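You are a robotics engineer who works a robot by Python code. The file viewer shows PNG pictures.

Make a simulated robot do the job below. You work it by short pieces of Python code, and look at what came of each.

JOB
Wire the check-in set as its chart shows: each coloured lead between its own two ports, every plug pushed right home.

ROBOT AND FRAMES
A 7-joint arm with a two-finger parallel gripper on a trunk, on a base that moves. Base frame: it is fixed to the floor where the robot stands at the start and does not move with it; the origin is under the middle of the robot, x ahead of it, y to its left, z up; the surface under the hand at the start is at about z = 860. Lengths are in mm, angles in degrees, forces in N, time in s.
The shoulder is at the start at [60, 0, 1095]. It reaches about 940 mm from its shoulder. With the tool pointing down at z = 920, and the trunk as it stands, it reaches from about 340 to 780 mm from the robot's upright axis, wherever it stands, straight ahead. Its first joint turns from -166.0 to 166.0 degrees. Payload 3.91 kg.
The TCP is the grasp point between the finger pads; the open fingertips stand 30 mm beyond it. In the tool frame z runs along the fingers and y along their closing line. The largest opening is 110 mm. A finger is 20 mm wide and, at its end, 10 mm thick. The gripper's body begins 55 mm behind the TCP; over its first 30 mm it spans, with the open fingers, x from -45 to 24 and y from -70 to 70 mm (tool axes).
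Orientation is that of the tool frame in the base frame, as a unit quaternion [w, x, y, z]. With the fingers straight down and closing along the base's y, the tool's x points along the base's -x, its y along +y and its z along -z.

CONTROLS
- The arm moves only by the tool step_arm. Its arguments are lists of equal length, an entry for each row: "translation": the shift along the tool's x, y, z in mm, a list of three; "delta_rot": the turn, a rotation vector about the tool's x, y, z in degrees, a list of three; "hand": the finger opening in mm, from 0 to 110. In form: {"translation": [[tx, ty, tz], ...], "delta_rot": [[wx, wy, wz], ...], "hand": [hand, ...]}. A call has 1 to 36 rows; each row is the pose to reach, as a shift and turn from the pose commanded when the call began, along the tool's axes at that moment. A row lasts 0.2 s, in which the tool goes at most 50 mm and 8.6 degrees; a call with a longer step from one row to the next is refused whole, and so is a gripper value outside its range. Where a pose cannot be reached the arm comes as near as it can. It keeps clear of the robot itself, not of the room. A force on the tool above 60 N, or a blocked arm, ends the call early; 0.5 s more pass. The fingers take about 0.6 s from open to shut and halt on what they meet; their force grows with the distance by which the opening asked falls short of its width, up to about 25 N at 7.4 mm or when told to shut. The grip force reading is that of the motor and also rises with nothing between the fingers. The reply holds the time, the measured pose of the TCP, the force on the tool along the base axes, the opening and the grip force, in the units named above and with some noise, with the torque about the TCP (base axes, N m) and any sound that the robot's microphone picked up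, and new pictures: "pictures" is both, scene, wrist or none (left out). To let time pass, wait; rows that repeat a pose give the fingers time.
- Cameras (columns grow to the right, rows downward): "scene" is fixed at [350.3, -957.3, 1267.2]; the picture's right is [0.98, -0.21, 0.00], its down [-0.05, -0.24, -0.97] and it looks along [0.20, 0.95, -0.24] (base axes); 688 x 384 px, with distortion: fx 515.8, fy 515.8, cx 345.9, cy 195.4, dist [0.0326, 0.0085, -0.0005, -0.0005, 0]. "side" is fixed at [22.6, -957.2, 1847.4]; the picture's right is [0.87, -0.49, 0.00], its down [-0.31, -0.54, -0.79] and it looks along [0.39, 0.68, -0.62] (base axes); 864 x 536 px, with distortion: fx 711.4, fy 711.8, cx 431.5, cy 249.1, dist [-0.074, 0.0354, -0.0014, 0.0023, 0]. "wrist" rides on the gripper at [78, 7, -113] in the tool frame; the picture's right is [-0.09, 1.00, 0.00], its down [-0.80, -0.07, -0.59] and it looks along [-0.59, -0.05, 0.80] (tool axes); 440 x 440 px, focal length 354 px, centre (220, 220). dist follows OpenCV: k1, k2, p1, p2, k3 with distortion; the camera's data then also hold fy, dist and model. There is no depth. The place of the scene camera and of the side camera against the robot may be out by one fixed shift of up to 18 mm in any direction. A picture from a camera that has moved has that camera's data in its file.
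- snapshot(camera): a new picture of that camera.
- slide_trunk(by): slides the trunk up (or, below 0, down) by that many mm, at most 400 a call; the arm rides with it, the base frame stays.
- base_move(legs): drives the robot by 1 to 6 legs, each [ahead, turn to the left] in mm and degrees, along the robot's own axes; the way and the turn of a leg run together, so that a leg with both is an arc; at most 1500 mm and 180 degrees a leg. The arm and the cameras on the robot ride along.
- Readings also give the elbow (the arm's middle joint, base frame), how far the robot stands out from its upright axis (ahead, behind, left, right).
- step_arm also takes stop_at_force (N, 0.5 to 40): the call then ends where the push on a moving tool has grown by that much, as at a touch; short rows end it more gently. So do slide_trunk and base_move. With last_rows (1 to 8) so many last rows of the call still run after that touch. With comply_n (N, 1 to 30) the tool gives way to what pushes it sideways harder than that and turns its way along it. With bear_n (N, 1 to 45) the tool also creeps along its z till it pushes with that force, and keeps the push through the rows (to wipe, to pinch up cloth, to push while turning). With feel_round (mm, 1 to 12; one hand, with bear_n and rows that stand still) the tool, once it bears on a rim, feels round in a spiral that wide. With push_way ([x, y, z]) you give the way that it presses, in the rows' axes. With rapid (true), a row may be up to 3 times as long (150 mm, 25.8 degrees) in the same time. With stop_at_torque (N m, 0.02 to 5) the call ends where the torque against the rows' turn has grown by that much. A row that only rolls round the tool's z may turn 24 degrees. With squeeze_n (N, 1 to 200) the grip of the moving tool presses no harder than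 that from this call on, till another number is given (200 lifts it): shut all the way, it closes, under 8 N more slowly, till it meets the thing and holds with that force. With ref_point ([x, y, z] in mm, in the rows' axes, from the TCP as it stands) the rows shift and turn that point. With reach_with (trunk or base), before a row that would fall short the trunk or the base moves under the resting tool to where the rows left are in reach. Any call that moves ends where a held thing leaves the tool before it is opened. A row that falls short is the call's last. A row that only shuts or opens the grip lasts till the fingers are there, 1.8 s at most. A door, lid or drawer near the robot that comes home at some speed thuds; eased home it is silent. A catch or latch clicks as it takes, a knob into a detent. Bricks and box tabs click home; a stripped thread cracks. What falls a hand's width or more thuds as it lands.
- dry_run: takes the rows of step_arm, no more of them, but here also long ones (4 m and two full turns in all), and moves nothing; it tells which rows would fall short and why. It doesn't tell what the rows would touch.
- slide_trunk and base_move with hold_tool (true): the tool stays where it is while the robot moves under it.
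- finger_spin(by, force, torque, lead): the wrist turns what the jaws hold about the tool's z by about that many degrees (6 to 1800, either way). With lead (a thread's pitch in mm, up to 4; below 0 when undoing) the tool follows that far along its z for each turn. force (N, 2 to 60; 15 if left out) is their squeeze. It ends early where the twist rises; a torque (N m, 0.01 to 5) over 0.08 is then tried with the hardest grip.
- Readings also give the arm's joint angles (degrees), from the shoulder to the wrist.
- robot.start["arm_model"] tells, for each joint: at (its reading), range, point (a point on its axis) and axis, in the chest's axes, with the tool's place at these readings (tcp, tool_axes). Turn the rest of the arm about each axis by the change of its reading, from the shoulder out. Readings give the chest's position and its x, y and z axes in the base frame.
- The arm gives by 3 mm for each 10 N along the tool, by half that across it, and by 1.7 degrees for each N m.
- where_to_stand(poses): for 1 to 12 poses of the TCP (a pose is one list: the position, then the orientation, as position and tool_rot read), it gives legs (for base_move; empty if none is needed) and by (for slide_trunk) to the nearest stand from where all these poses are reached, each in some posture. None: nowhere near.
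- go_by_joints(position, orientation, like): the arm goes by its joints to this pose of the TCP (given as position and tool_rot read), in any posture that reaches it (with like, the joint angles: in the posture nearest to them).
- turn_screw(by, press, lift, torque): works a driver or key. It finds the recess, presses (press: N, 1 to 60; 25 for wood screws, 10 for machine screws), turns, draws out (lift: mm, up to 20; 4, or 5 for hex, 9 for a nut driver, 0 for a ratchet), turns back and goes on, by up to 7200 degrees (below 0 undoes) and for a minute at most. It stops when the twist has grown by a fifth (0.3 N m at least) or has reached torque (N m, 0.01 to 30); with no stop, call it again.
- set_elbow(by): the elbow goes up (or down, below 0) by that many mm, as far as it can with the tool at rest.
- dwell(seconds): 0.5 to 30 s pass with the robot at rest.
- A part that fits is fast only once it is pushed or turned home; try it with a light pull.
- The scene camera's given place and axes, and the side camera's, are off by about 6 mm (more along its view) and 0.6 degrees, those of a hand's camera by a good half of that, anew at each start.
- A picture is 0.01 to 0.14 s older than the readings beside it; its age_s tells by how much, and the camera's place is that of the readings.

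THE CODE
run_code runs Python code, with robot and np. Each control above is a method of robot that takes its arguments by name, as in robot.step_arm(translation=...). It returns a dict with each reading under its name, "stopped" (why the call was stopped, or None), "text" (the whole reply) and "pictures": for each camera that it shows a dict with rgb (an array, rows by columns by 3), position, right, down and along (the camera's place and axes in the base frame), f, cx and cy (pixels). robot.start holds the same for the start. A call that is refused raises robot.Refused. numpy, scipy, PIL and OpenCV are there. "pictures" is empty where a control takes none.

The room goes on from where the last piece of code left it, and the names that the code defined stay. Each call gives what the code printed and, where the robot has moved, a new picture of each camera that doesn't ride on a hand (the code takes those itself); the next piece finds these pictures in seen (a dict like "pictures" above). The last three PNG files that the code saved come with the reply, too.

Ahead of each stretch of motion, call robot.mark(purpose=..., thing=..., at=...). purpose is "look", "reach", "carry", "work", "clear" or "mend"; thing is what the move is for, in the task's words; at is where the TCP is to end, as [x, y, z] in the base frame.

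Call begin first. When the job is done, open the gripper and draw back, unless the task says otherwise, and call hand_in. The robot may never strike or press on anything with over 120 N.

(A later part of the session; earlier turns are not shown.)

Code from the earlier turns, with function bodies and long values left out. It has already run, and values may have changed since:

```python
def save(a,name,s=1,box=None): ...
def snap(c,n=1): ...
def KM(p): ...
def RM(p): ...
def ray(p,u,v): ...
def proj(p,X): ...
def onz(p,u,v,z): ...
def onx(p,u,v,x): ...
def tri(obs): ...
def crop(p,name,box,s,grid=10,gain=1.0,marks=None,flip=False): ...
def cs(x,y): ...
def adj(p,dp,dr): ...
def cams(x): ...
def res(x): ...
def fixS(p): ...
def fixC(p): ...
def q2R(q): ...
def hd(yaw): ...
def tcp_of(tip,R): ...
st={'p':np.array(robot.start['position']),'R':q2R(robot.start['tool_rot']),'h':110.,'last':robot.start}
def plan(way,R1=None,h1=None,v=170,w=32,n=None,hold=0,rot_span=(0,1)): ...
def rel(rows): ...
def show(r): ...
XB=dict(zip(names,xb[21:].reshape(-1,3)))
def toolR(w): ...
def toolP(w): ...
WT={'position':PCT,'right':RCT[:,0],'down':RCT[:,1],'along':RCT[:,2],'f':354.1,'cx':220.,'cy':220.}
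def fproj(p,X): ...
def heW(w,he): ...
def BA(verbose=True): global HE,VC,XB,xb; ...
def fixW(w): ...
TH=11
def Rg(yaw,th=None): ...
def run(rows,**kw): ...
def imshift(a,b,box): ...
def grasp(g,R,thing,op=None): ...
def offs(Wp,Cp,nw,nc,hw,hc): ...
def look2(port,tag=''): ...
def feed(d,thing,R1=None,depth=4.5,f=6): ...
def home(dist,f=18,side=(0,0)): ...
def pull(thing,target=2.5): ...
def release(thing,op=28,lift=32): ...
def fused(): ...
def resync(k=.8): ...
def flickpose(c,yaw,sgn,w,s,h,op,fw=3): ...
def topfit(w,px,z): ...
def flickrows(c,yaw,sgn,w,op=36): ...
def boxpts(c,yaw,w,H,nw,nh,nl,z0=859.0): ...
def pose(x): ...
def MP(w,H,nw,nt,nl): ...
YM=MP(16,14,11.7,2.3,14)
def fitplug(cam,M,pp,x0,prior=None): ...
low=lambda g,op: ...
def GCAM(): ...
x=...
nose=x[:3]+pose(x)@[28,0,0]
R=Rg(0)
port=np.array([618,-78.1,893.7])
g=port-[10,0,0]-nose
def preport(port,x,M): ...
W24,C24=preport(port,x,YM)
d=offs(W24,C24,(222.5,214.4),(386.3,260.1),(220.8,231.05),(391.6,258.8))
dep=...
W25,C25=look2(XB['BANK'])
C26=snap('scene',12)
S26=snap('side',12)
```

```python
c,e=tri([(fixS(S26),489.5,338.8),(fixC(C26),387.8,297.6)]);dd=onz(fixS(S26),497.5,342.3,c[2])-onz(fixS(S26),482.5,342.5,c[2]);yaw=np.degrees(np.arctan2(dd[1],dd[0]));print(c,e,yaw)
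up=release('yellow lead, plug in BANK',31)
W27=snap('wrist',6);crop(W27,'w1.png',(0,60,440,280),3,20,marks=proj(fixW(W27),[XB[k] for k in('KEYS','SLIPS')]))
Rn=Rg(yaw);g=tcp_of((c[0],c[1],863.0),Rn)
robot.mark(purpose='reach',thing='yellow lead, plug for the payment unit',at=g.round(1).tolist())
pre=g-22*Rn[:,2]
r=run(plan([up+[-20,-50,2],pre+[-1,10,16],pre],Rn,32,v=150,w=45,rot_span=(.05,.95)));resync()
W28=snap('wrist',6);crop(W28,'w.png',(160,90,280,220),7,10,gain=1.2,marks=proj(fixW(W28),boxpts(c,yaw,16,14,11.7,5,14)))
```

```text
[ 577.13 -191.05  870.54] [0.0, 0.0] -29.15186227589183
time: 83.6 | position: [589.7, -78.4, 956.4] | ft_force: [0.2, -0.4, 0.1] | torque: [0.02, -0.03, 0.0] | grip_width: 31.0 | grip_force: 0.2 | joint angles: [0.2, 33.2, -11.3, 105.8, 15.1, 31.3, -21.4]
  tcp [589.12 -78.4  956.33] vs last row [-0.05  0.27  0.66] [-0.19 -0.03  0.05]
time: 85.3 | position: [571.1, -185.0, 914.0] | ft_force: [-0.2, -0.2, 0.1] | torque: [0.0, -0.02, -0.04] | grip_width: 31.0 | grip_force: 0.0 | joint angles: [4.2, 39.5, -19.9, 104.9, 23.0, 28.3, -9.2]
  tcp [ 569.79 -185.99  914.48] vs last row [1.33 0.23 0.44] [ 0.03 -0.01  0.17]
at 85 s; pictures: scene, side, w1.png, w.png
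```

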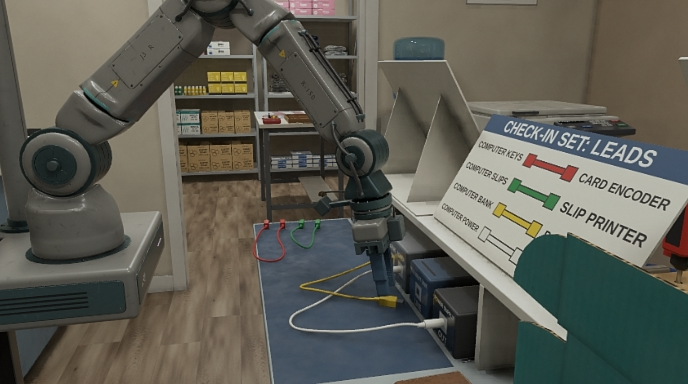

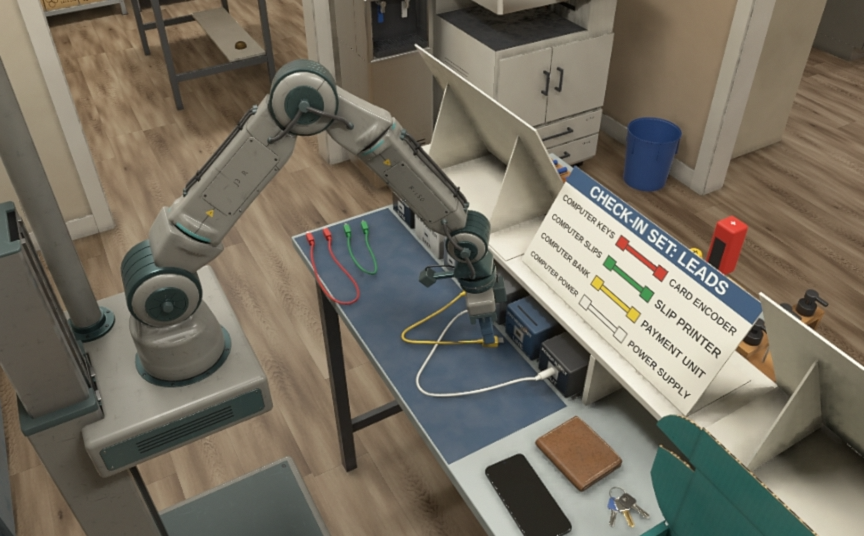

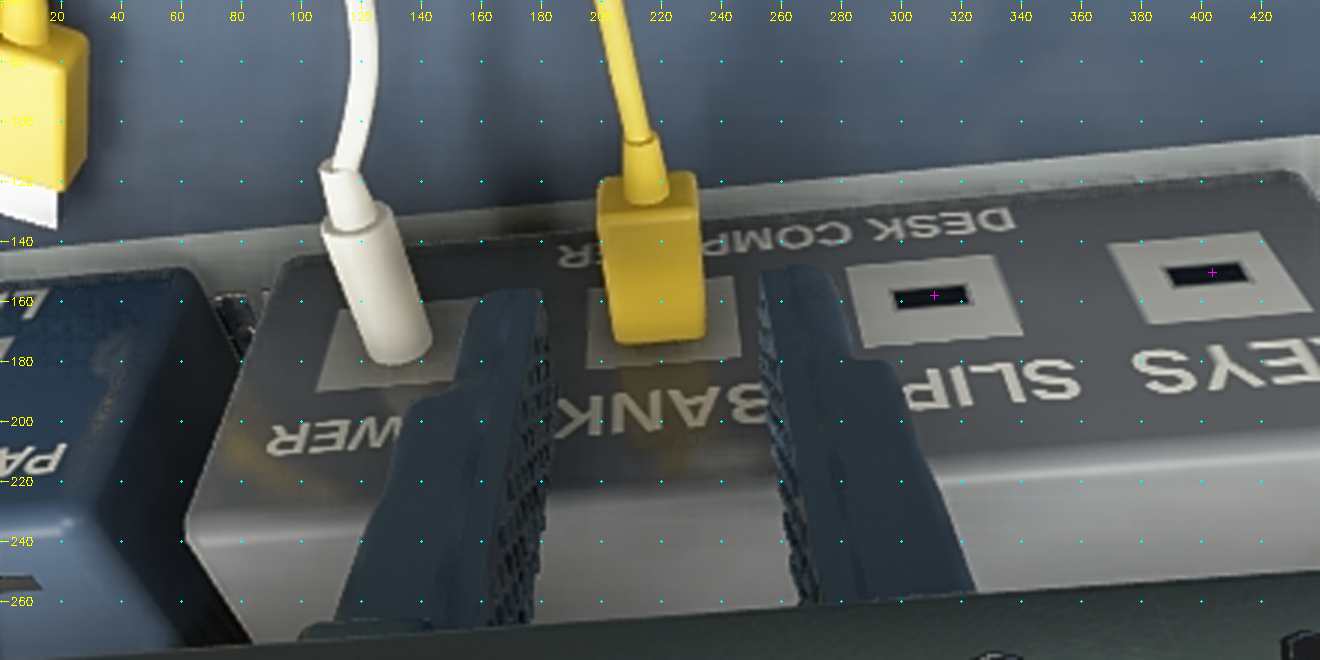

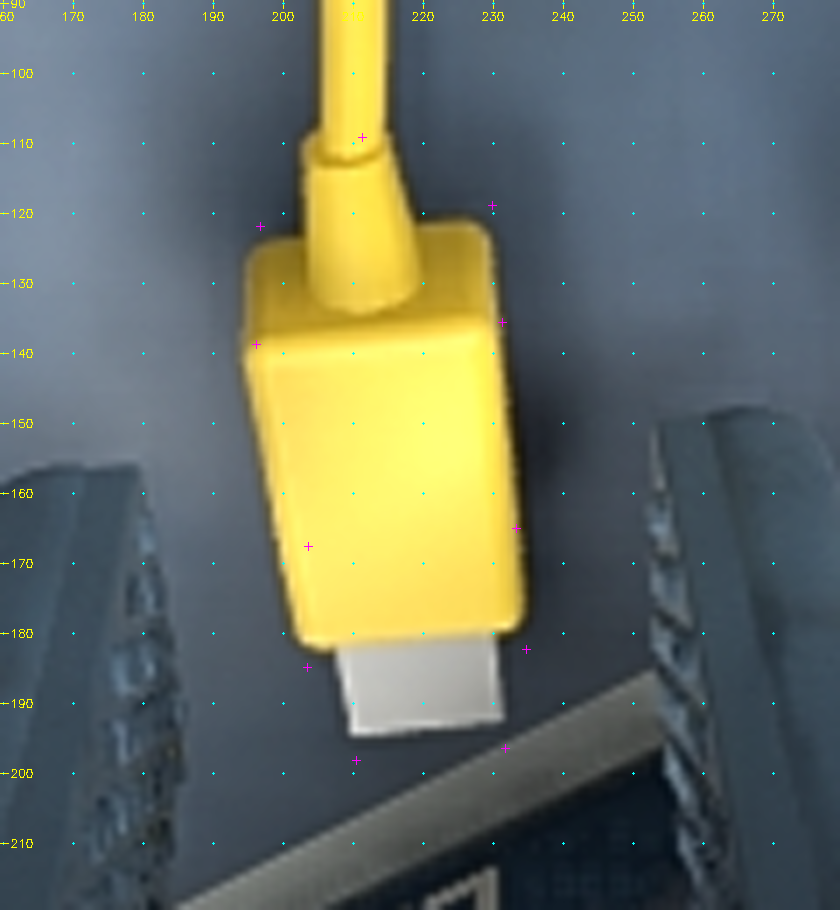

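```python
YM=MP(16,14,11.7,2.0,13.2)
x=fitplug(fixW(W28),YM,dict(TRR=(194.3,140),TRL=(230.4,136.7),TFL=(234.8,179.8),TFR=(202,182.8),BRL=(229.3,120.6),BRR=(195,124.2),NR=(209.6,194.7),NL=(231.5,192.6),T=(209,109.6)),[577,-191,866,-29,0,0],lambda x:(x[2]-(865.5+14*np.sin(np.radians(abs(x[4])))))/1)
c=x[:3]+fused()-toolP(W28)
assert abs(x[5])<5 and -2<x[4]<9
pt=max(0,x[4]-1.5)
Rn=Rg(x[3]+.7,TH-pt/2);g=tcp_of((c[0],c[1],862.8),Rn)
r=grasp(g,Rn,'yellow lead, plug for the payment unit',30)
W29=snap('wrist',8);crop(W29,'w0.png',(170,115,270,245),8,10,gain=1.3)
assert 14.5<r['grip_width']<17.5
Rl=st['tR']@Rg(0).T;xg=np.r_[Rl.T@(c-fused()),-.8,pt/2,0];xg[1]=0;print(xg)
R=Rg(0,TH+pt/2);port=np.array([618,-223.7,893.0]);g=port-[10,0,0]-R@Rg(0).T@(xg[:3]+pose(xg)@[27.2,0,0])
robot.mark(purpose='carry',thing='yellow lead, plug to PAYMENT UNIT LINE',at=g.round(1).tolist())
r=run(plan([st['p']+[0,-8,16],g],R,0,v=60,w=30,hold=1,rot_span=(.1,.95)));resync(.7)
W30,C30=preport(port,xg,YM)
```

```text
fit [ 576.44 -191.2   866.4   -28.39    3.04   -0.09] res [ 1.1  0.3 -1.1  0.2 -1.4  0.9  1.4  0.7 -1.4 -1.2  0.8 -1.5  0.4 -0.
 -0.3  0.1  0.4  0.6  0.2]
time: 86.9 | position: [573.7, -187.7, 892.7] | ft_force: [0.5, -0.6, 0.1] | mean force: [-0.02, -0.16, -0.15] | torque: [0.0, -0.02, -0.03] | grip_width: 15.9 | grip_force: 24.8 | joint angles: [5.9, 42.4, -18.2, 103.7, 23.4, 26.9, -10.8]
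  tcp [ 572.24 -188.    892.33] vs last row [0.52 0.07 0.01] [-0.18  0.08 -0.16]
[  5.32   0.   -26.29  -0.8    0.77   0.  ]
time: 89.0 | position: [575.7, -224.2, 919.6] | ft_force: [-0.4, 0.6, 0.2] | torque: [0.02, -0.01, 0.01] | grip_width: 15.9 | grip_force: 24.8 | joint angles: [20.7, 39.6, -6.2, 100.6, 17.2, 30.4, -39.3]
  tcp [ 573.83 -225.53  920.77] vs last row [-1.3  -2.21  1.55] [-0.32  0.17  0.05]
port [ 618.  -223.7  893. ] nose [ 606.62 -226.03  894.45] tail [ 555.43 -225.36  894.6 ]
at 89 s; pictures: scene, side, w0.png, w.png, c.png
```

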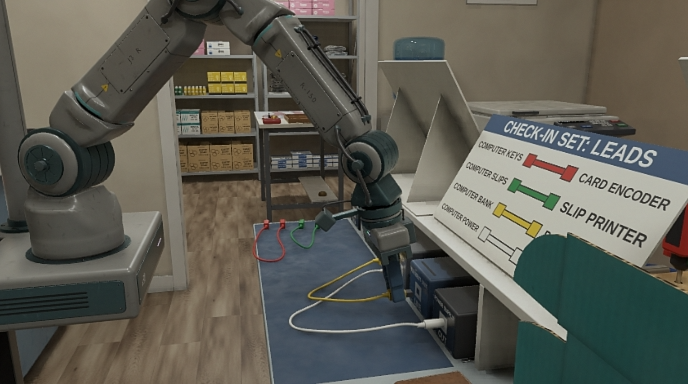

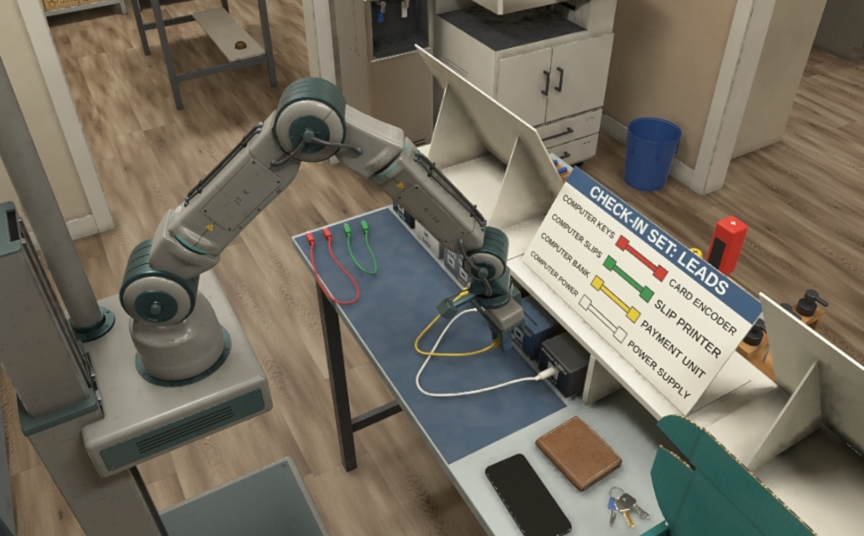

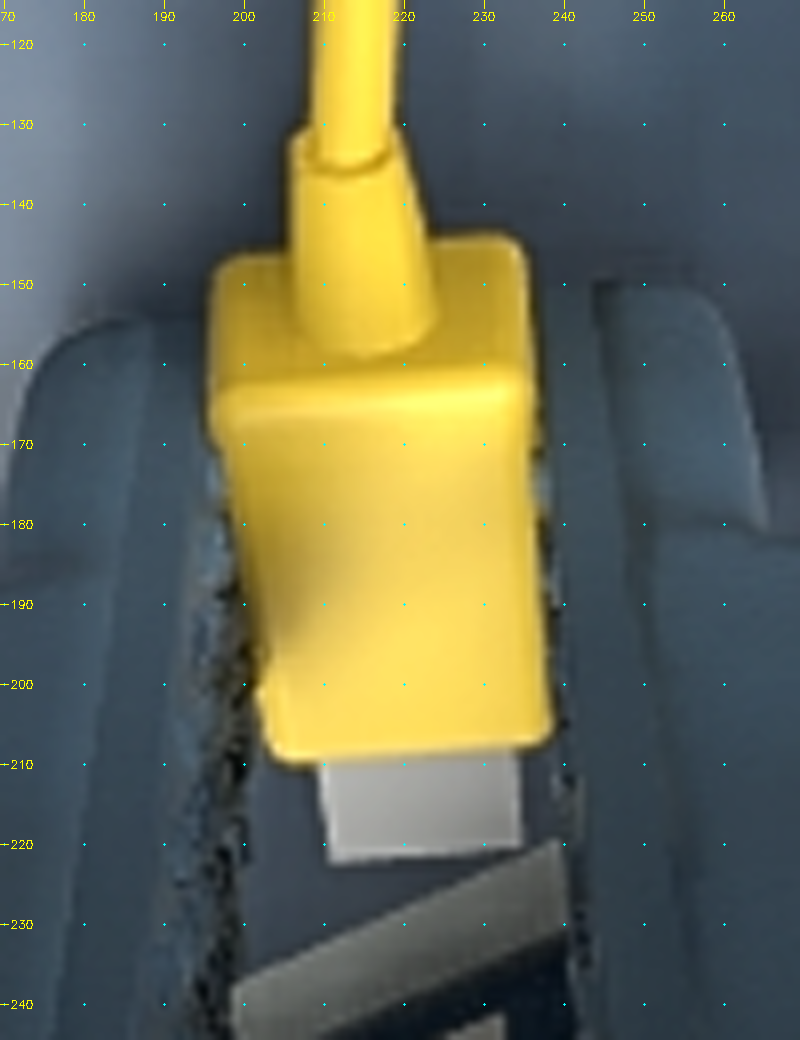

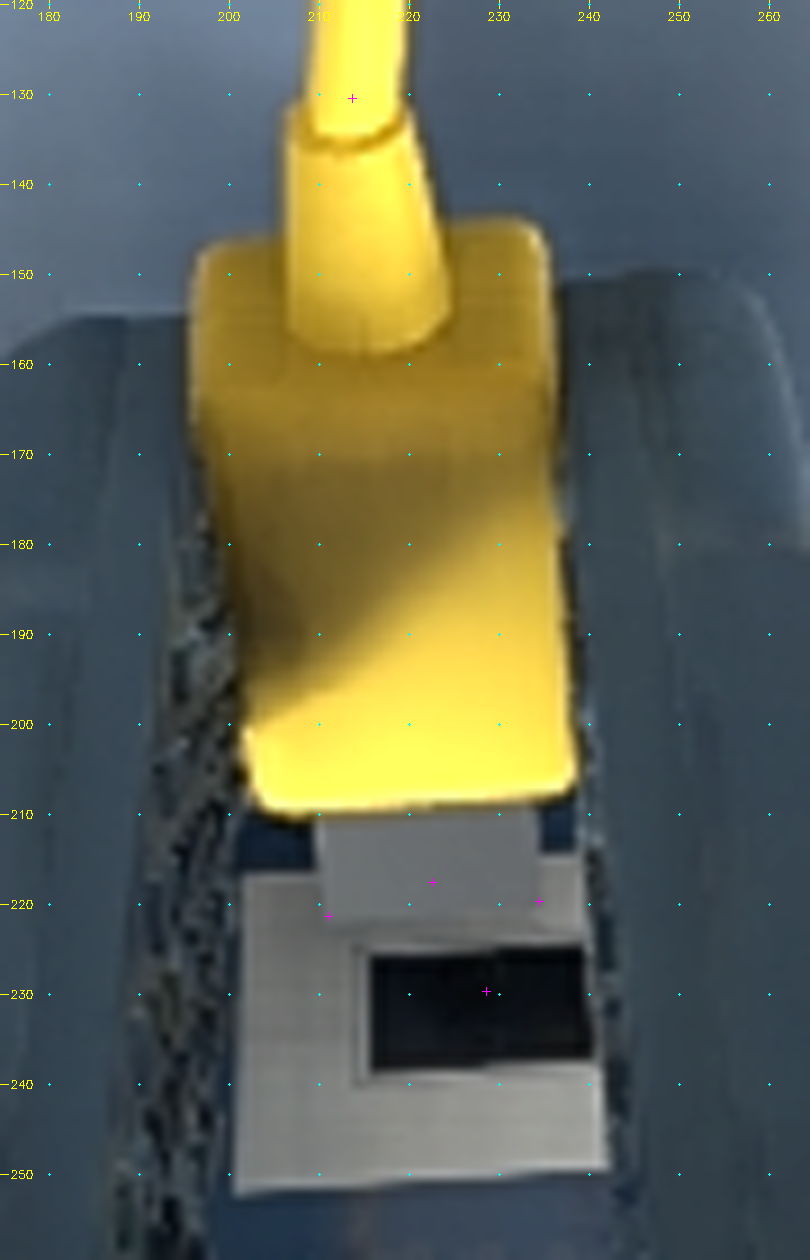

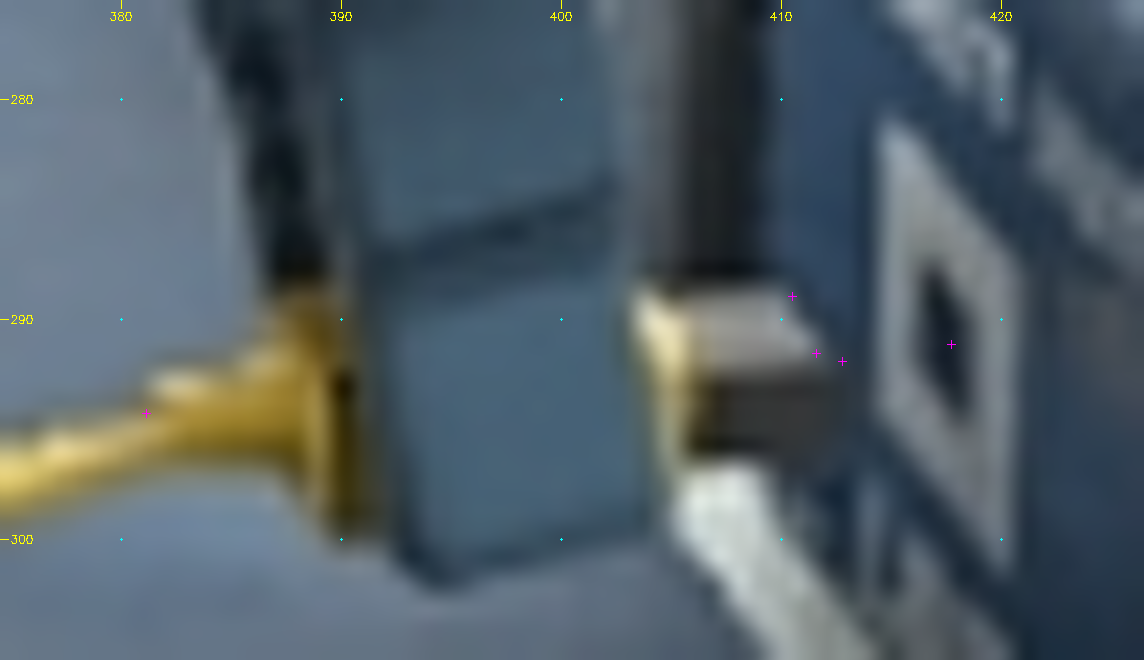

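```python
d=offs(W30,C30,(222.6,218.0),(411.9,292.4),(227.9,231.3),(417.5,291.1))
assert abs(d[1])<3 and abs(d[2])<3
r,dep=feed(d,'yellow lead, plug into PAYMENT UNIT LINE',depth=7,f=6)
if dep>2.6:
    r,dep=home(11.5 if not r['stopped'] else 18.5-dep)
    if 'snap' in r['text']: r,sh=pull('yellow lead, light pull on the plug in LINE',3)
W31,C31=look2(XB['LINE'])
S31=snap('side',12);crop(S31,'s.png',(295,210,385,280),14,10,gain=1.3)
```

```text
nose [ 608.12 -226.1   893.39] [0.5, 0.5] port [ 618.37 -224.13  893.76] [0.4, 0.4] d [10.25  1.96  0.38] nose in tool [-28.08  -0.45  33.72]
time: 91.2 | position: [586.5, -223.0, 920.7] | ft_force: [0.1, -0.4, 1.0] | torque: [-0.04, -0.03, -0.01] | grip_width: 15.9 | grip_force: 25.3 | joint angles: [19.8, 40.7, -6.5, 98.4, 16.9, 31.4, -38.1] | stopped in row 9: the force on the tool changed by as much as was asked; the commanded pose now lies on the row's line, as far along as the tool got
  tcp [ 585.15 -223.85  919.5 ] vs last row [-6.52 -1.51 -0.77] [-0.09  0.01 -0.06]
depth 1.1 moved [11.32  1.68 -1.27]
at 91 s; pictures: scene, side, w.png, c.png, s.png
```

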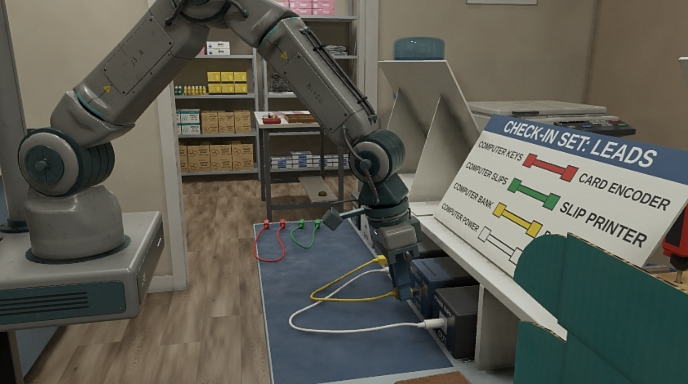

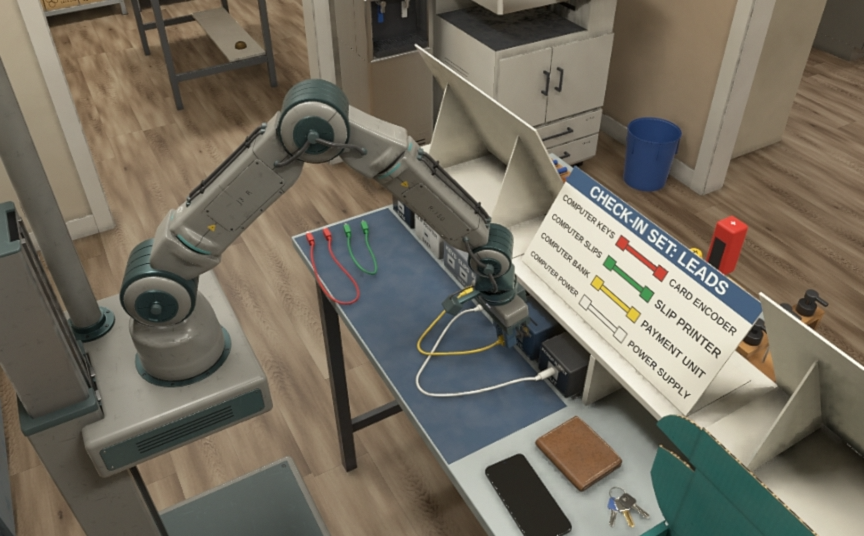

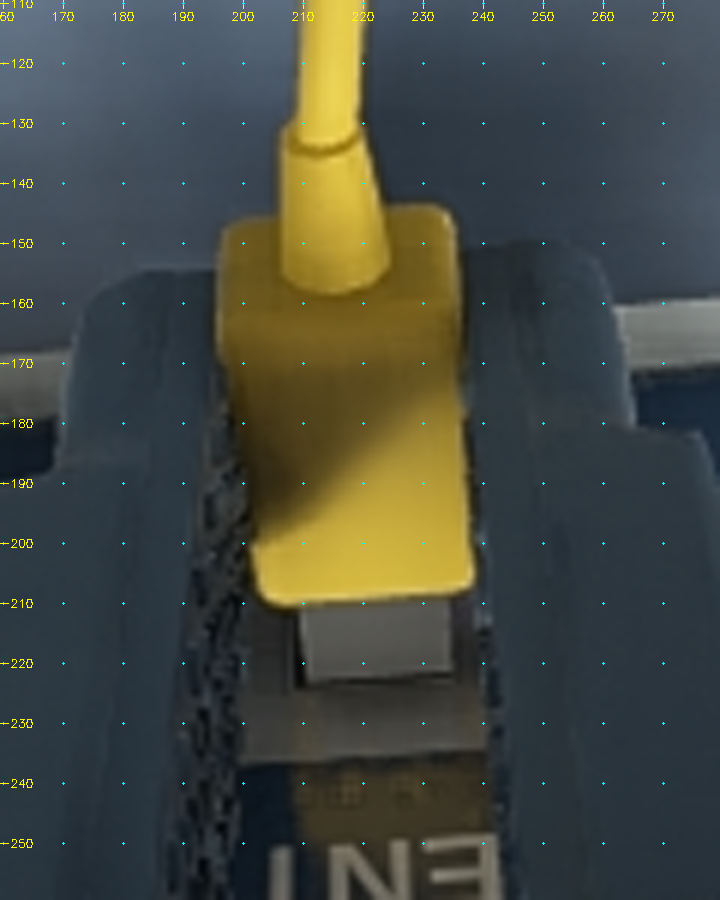

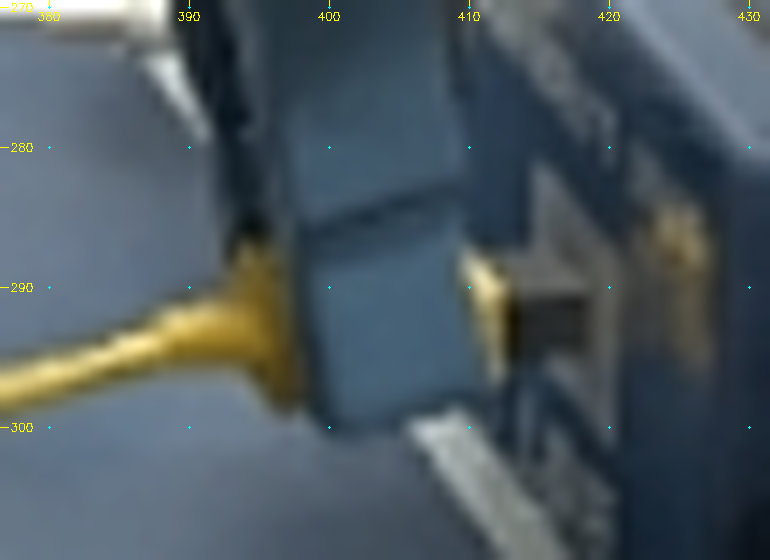

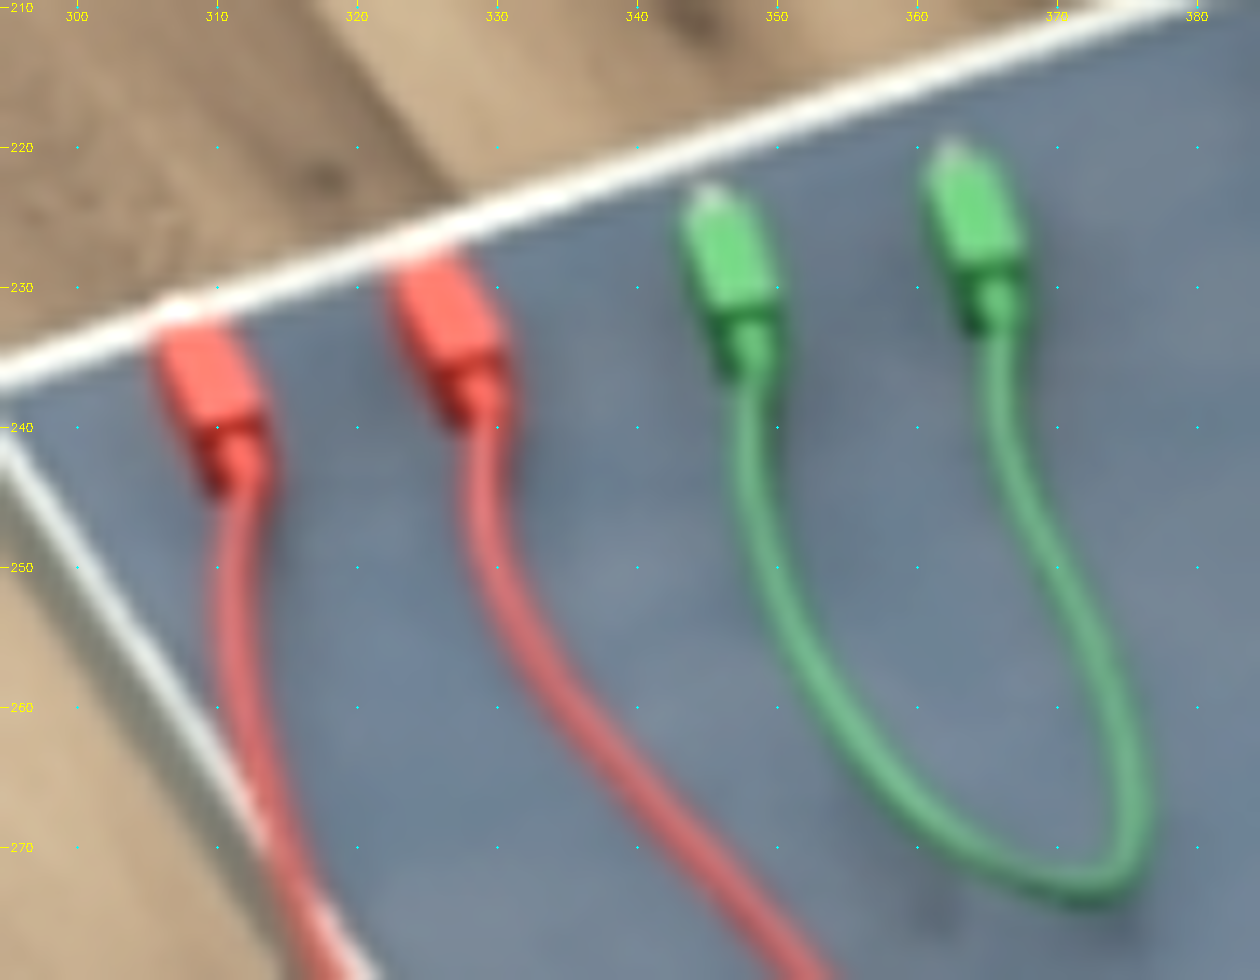

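```python
W31=snap('wrist',16);crop(W31,'w.png',(195,200,245,245),20,10,gain=2.5)
```

```text
at 91 s; pictures: w.png
```

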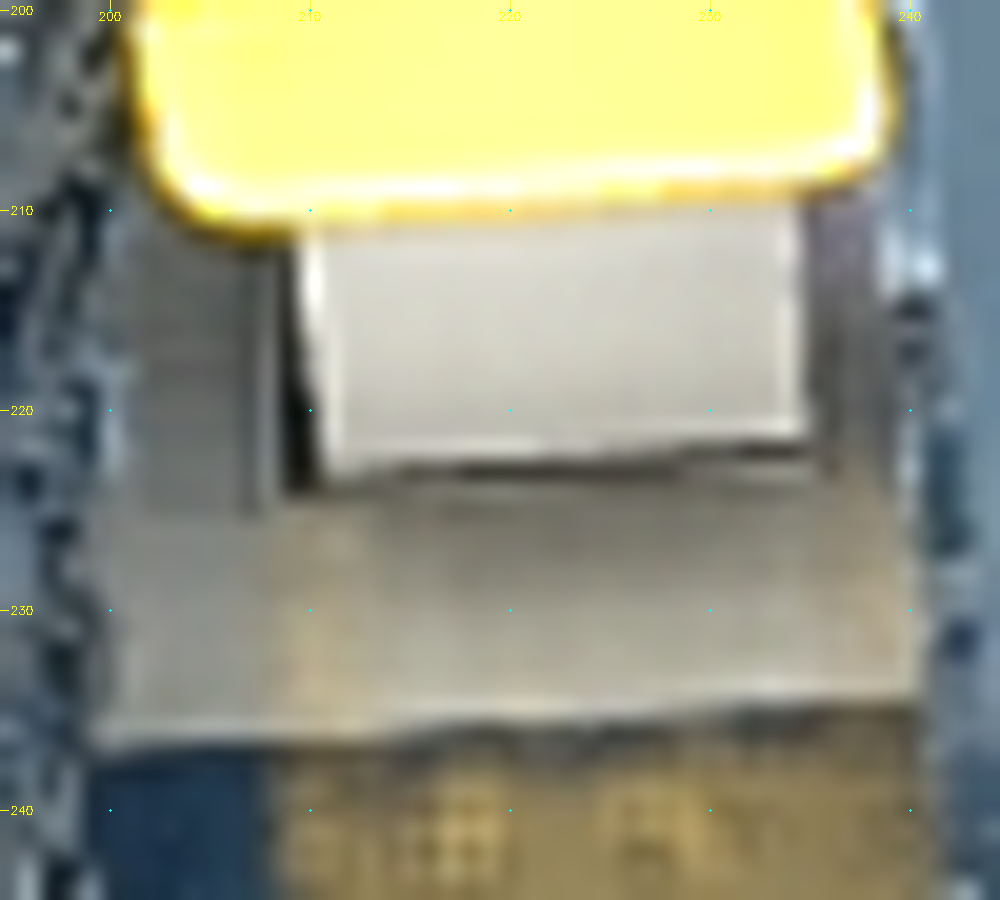

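```python
def refeed(dy,dz,thing,dist=7,f=7):
    p0=st['p'].copy();R=st['R']
    robot.mark(purpose='work',thing=thing,at=(p0+[12,dy,dz]).round(1).tolist())
    rows=[(p0+[-.5,dy,dz],R,0)]+[(p0+[x,dy,dz],R,0) for x in np.linspace(0,dist,int(round(dist/1.3))+1)]
    r=run(rows,stop_at_force=f);dep=st['tp'][0]-st['face'][0];print('depth',round(dep,1));return r,dep
r,dep=refeed(-.7,-.4,'yellow lead, plug into PAYMENT UNIT LINE')
if dep>3:
    r,dep=home(11 if not r['stopped'] else 19-dep)
    if 'snap' in r['text']: r,sh=pull('yellow lead, light pull on the plug in LINE',3)
W31,C31=look2(XB['LINE'])
```

```text
time: 92.9 | position: [591.5, -224.2, 920.6] | ft_force: [-2.6, 0.3, -0.1] | torque: [0.02, 0.02, -0.01] | grip_width: 15.9 | grip_force: 24.6 | joint angles: [19.6, 41.3, -6.6, 97.2, 16.7, 32.2, -37.7]
  tcp [ 590.11 -223.05  921.34] vs last row [-2.03  1.5   2.24] [0.03 0.15 0.09]
depth 6.0
time: 94.7 | position: [598.8, -223.5, 920.9] | ft_force: [-13.3, 1.3, 2.0] | torque: [0.05, 0.28, 0.03] | grip_width: 15.9 | grip_force: 24.1 | joint angles: [18.9, 42.3, -7.1, 95.0, 16.3, 33.8, -36.7] | heard: snap
  tcp [ 598.22 -223.2   921.  ] vs last row [-4.93  1.35  1.89] [0.16 0.69 0.1 ]
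depth 14.1
time: 95.6 | position: [598.4, -223.3, 920.6] | ft_force: [3.5, -1.8, 1.2] | mean force: [3.46, -2.14, 0.18] | torque: [-0.08, -0.02, -0.07] | grip_width: 15.9 | grip_force: 25.1 | joint angles: [19.3, 41.7, -6.7, 96.3, 16.6, 32.2, -37.2]
  tcp [ 597.1  -222.98  920.19] vs last row [1.91 1.57 1.09] [-0.22 -0.09  0.02]
panel shift px [-0.27  0.75]
at 96 s; pictures: scene, side, w.png, c.png
```

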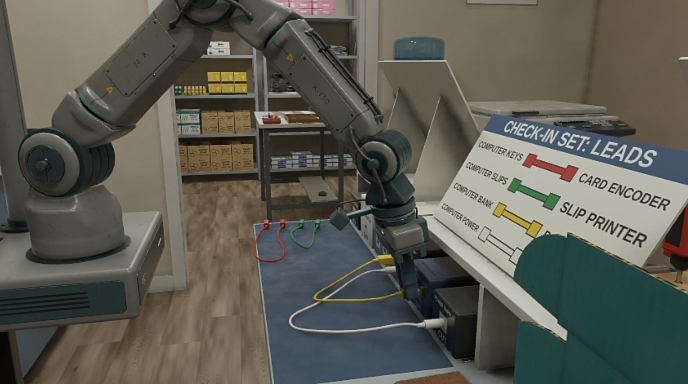

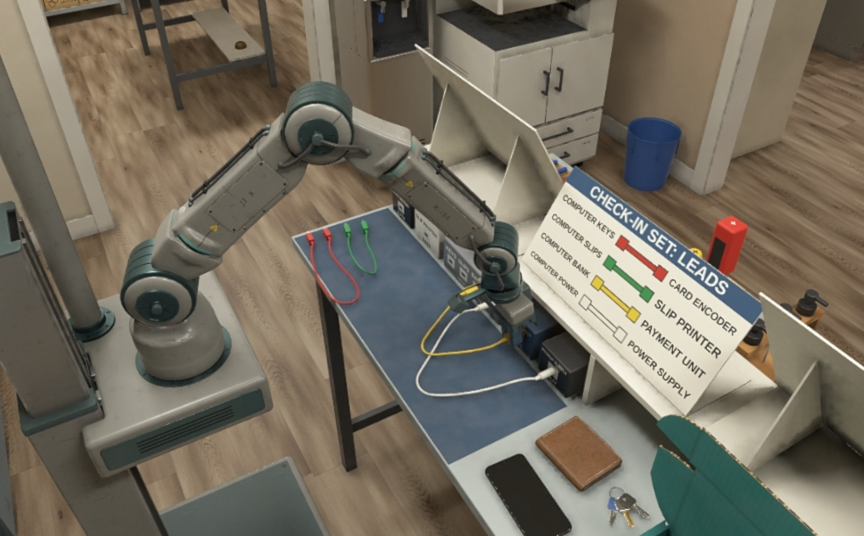

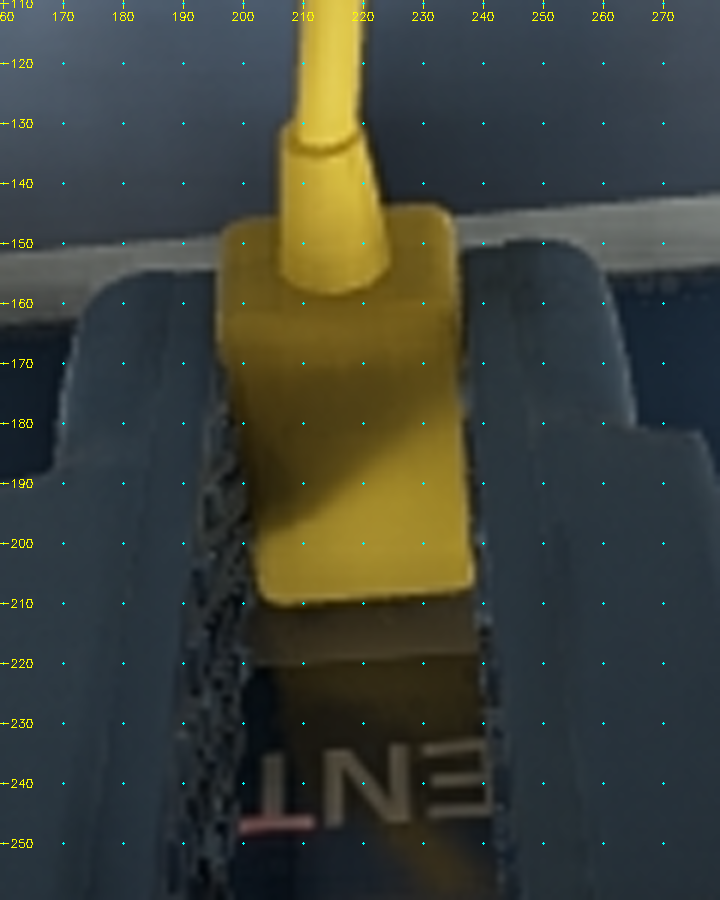

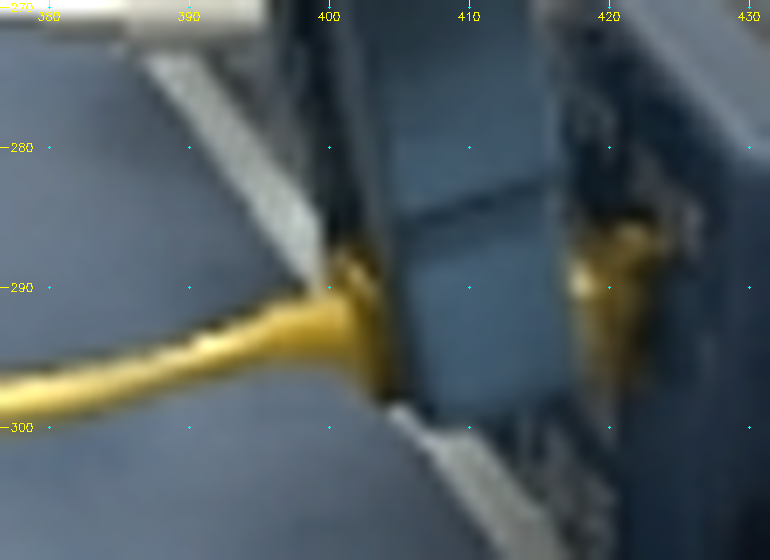

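```python
def release(thing,op=28,lift=32):
    fx=st['last']['ft_force'][0];R=st['R'];pin=st['p']+[(fx+4.5)/2.05,0,0];p0=pin-[2,0,0];up=p0-lift*R[:,2]
    robot.mark(purpose='clear',thing=thing,at=up.round(1).tolist())
    r=run([(pin,R,0),(pin,R,0),(p0,R,0),(p0,R,op-6),(p0,R,op),(p0-4*R[:,2],R,op),(p0-16*R[:,2],R,op),(up,R,op)]);resync(.6);return up
C31=snap('scene',12)
PL={}
for k,a,b in[('r1',(309.3,236),(266,221.2)),('r2',(326.3,231.3),(282.2,220.5)),('g1',(346.6,227.6),(301,220.7)),('g2',(364.2,225),(317.3,220.4))]:
    PL[k]=onz(fixS(S31),*a,875);print(k,PL[k],*tri([(fixS(S31),*a),(fixC(C31),*b)]))
for k in'rg':
    dd=PL[k+'1']-PL[k+'2'];print(k,np.degrees(np.arctan2(dd[1],dd[0]))-90)
up=release('yellow lead, plug in LINE',31)
W32=snap('wrist',6);crop(W32,'w1.png',(0,60,440,280),3,20)
a=flickpose(PL['g2'],69,-1,12.5,-4,9.5,24);Rn=a[1];pre=a[0]+[0,0,20]
robot.mark(purpose='reach',thing='green lead, plug for the computer',at=a[0].round(1).tolist())
r=run(plan([[548,-150,975],[525,120,985],pre+[0,-12,22],pre],Rn,24,v=240,w=45,rot_span=(.12,.9)));resync()
W33=snap('wrist',8);crop(W33,'w.png',(150,80,350,220),7,10,gain=1.2,marks=proj(fixW(W33),list(PL.values())))
crop(W33,'w2.png',(0,0,440,300),3,20)
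```

```text
r1 [400.89 276.49 875.  ] [400.81 275.09 876.32] [0.4, 0.4]
r2 [441.01 273.36 875.  ] [440.61 271.58 876.52] [0.2, 0.2]
g1 [486.68 262.87 875.  ] [486.42 261.93 875.8 ] [0.1, 0.1]
g2 [525.69 251.57 875.  ] [524.94 248.55 877.68] [0.6, 0.6]
r 85.53867910534908
g 73.84515367815868
time: 98.0 | position: [593.8, -221.5, 951.6] | ft_force: [0.7, 0.1, -1.1] | torque: [0.01, 0.02, 0.0] | grip_width: 31.1 | grip_force: 0.1 | joint angles: [18.8, 38.4, -7.5, 96.6, 15.7, 35.6, -36.3]
  tcp [ 592.28 -222.01  951.13] vs last row [1.66 2.38 0.69] [-0.07  0.16  0.03]
Traceback (most recent call last):
  File "code44", line 16, in <module>
    r=run(plan([[548,-150,975],[525,120,985],pre+[0,-12,22],pre],Rn,24,v=240,w=45,rot_span=(.12,.9)));resync()
  File "code13", line 10, in run
    r=robot.step_arm(**rel(rows),pictures='wrist',**kw); st['last']=r; w=r['pictures']['wrist']
Refused: row 11 steps farther than a row can; nothing moved
at 98 s; pictures: scene, side, w1.png
```

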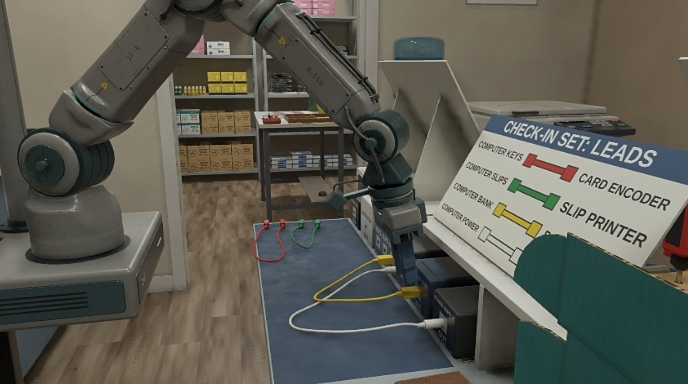

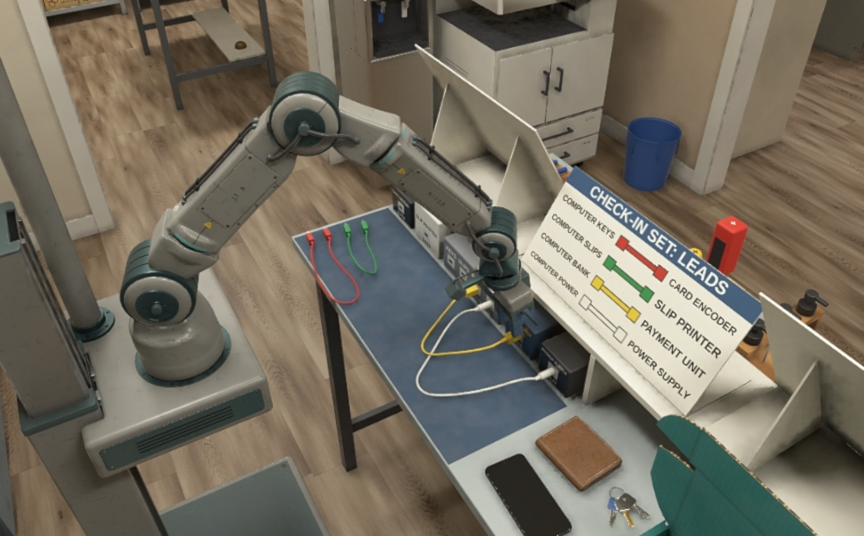

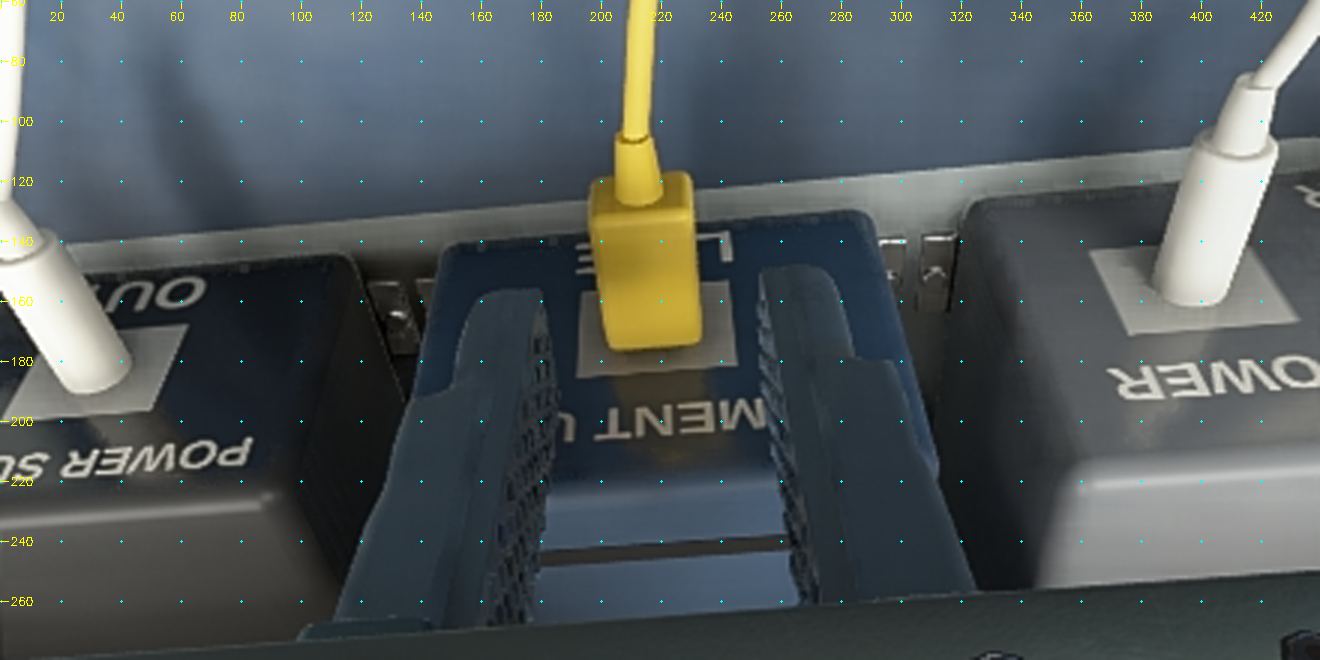

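```python
a=flickpose([525.3,250],72,-1,12.5,-4,9.5,24);Rn=a[1];pre=a[0]+[0,0,20]
robot.mark(purpose='reach',thing='green lead, plug for the computer',at=a[0].round(1).tolist())
r=run(plan([[548,-150,975],[525,120,985],pre+[0,-12,22],pre],Rn,24,v=205,w=38,rot_span=(.12,.9)));resync()
W33=snap('wrist',8);crop(W33,'w.png',(150,80,350,220),7,10,gain=1.2,marks=proj(fixW(W33),list(PL.values())))
crop(W33,'w2.png',(0,0,440,300),3,20)
```

```text
time: 101.9 | position: [525.8, 248.2, 922.2] | ft_force: [-0.6, -0.1, -0.5] | torque: [0.01, 0.02, 0.0] | grip_width: 24.6 | grip_force: 0.1 | joint angles: [-15.4, 37.3, 12.4, 105.8, 1.6, 29.9, -48.2]
  tcp [526.18 249.55 921.79] vs last row [0.06 2.68 1.54] [ 0.2   0.05 -0.33]
at 102 s; pictures: scene, side, w.png, w2.png
```

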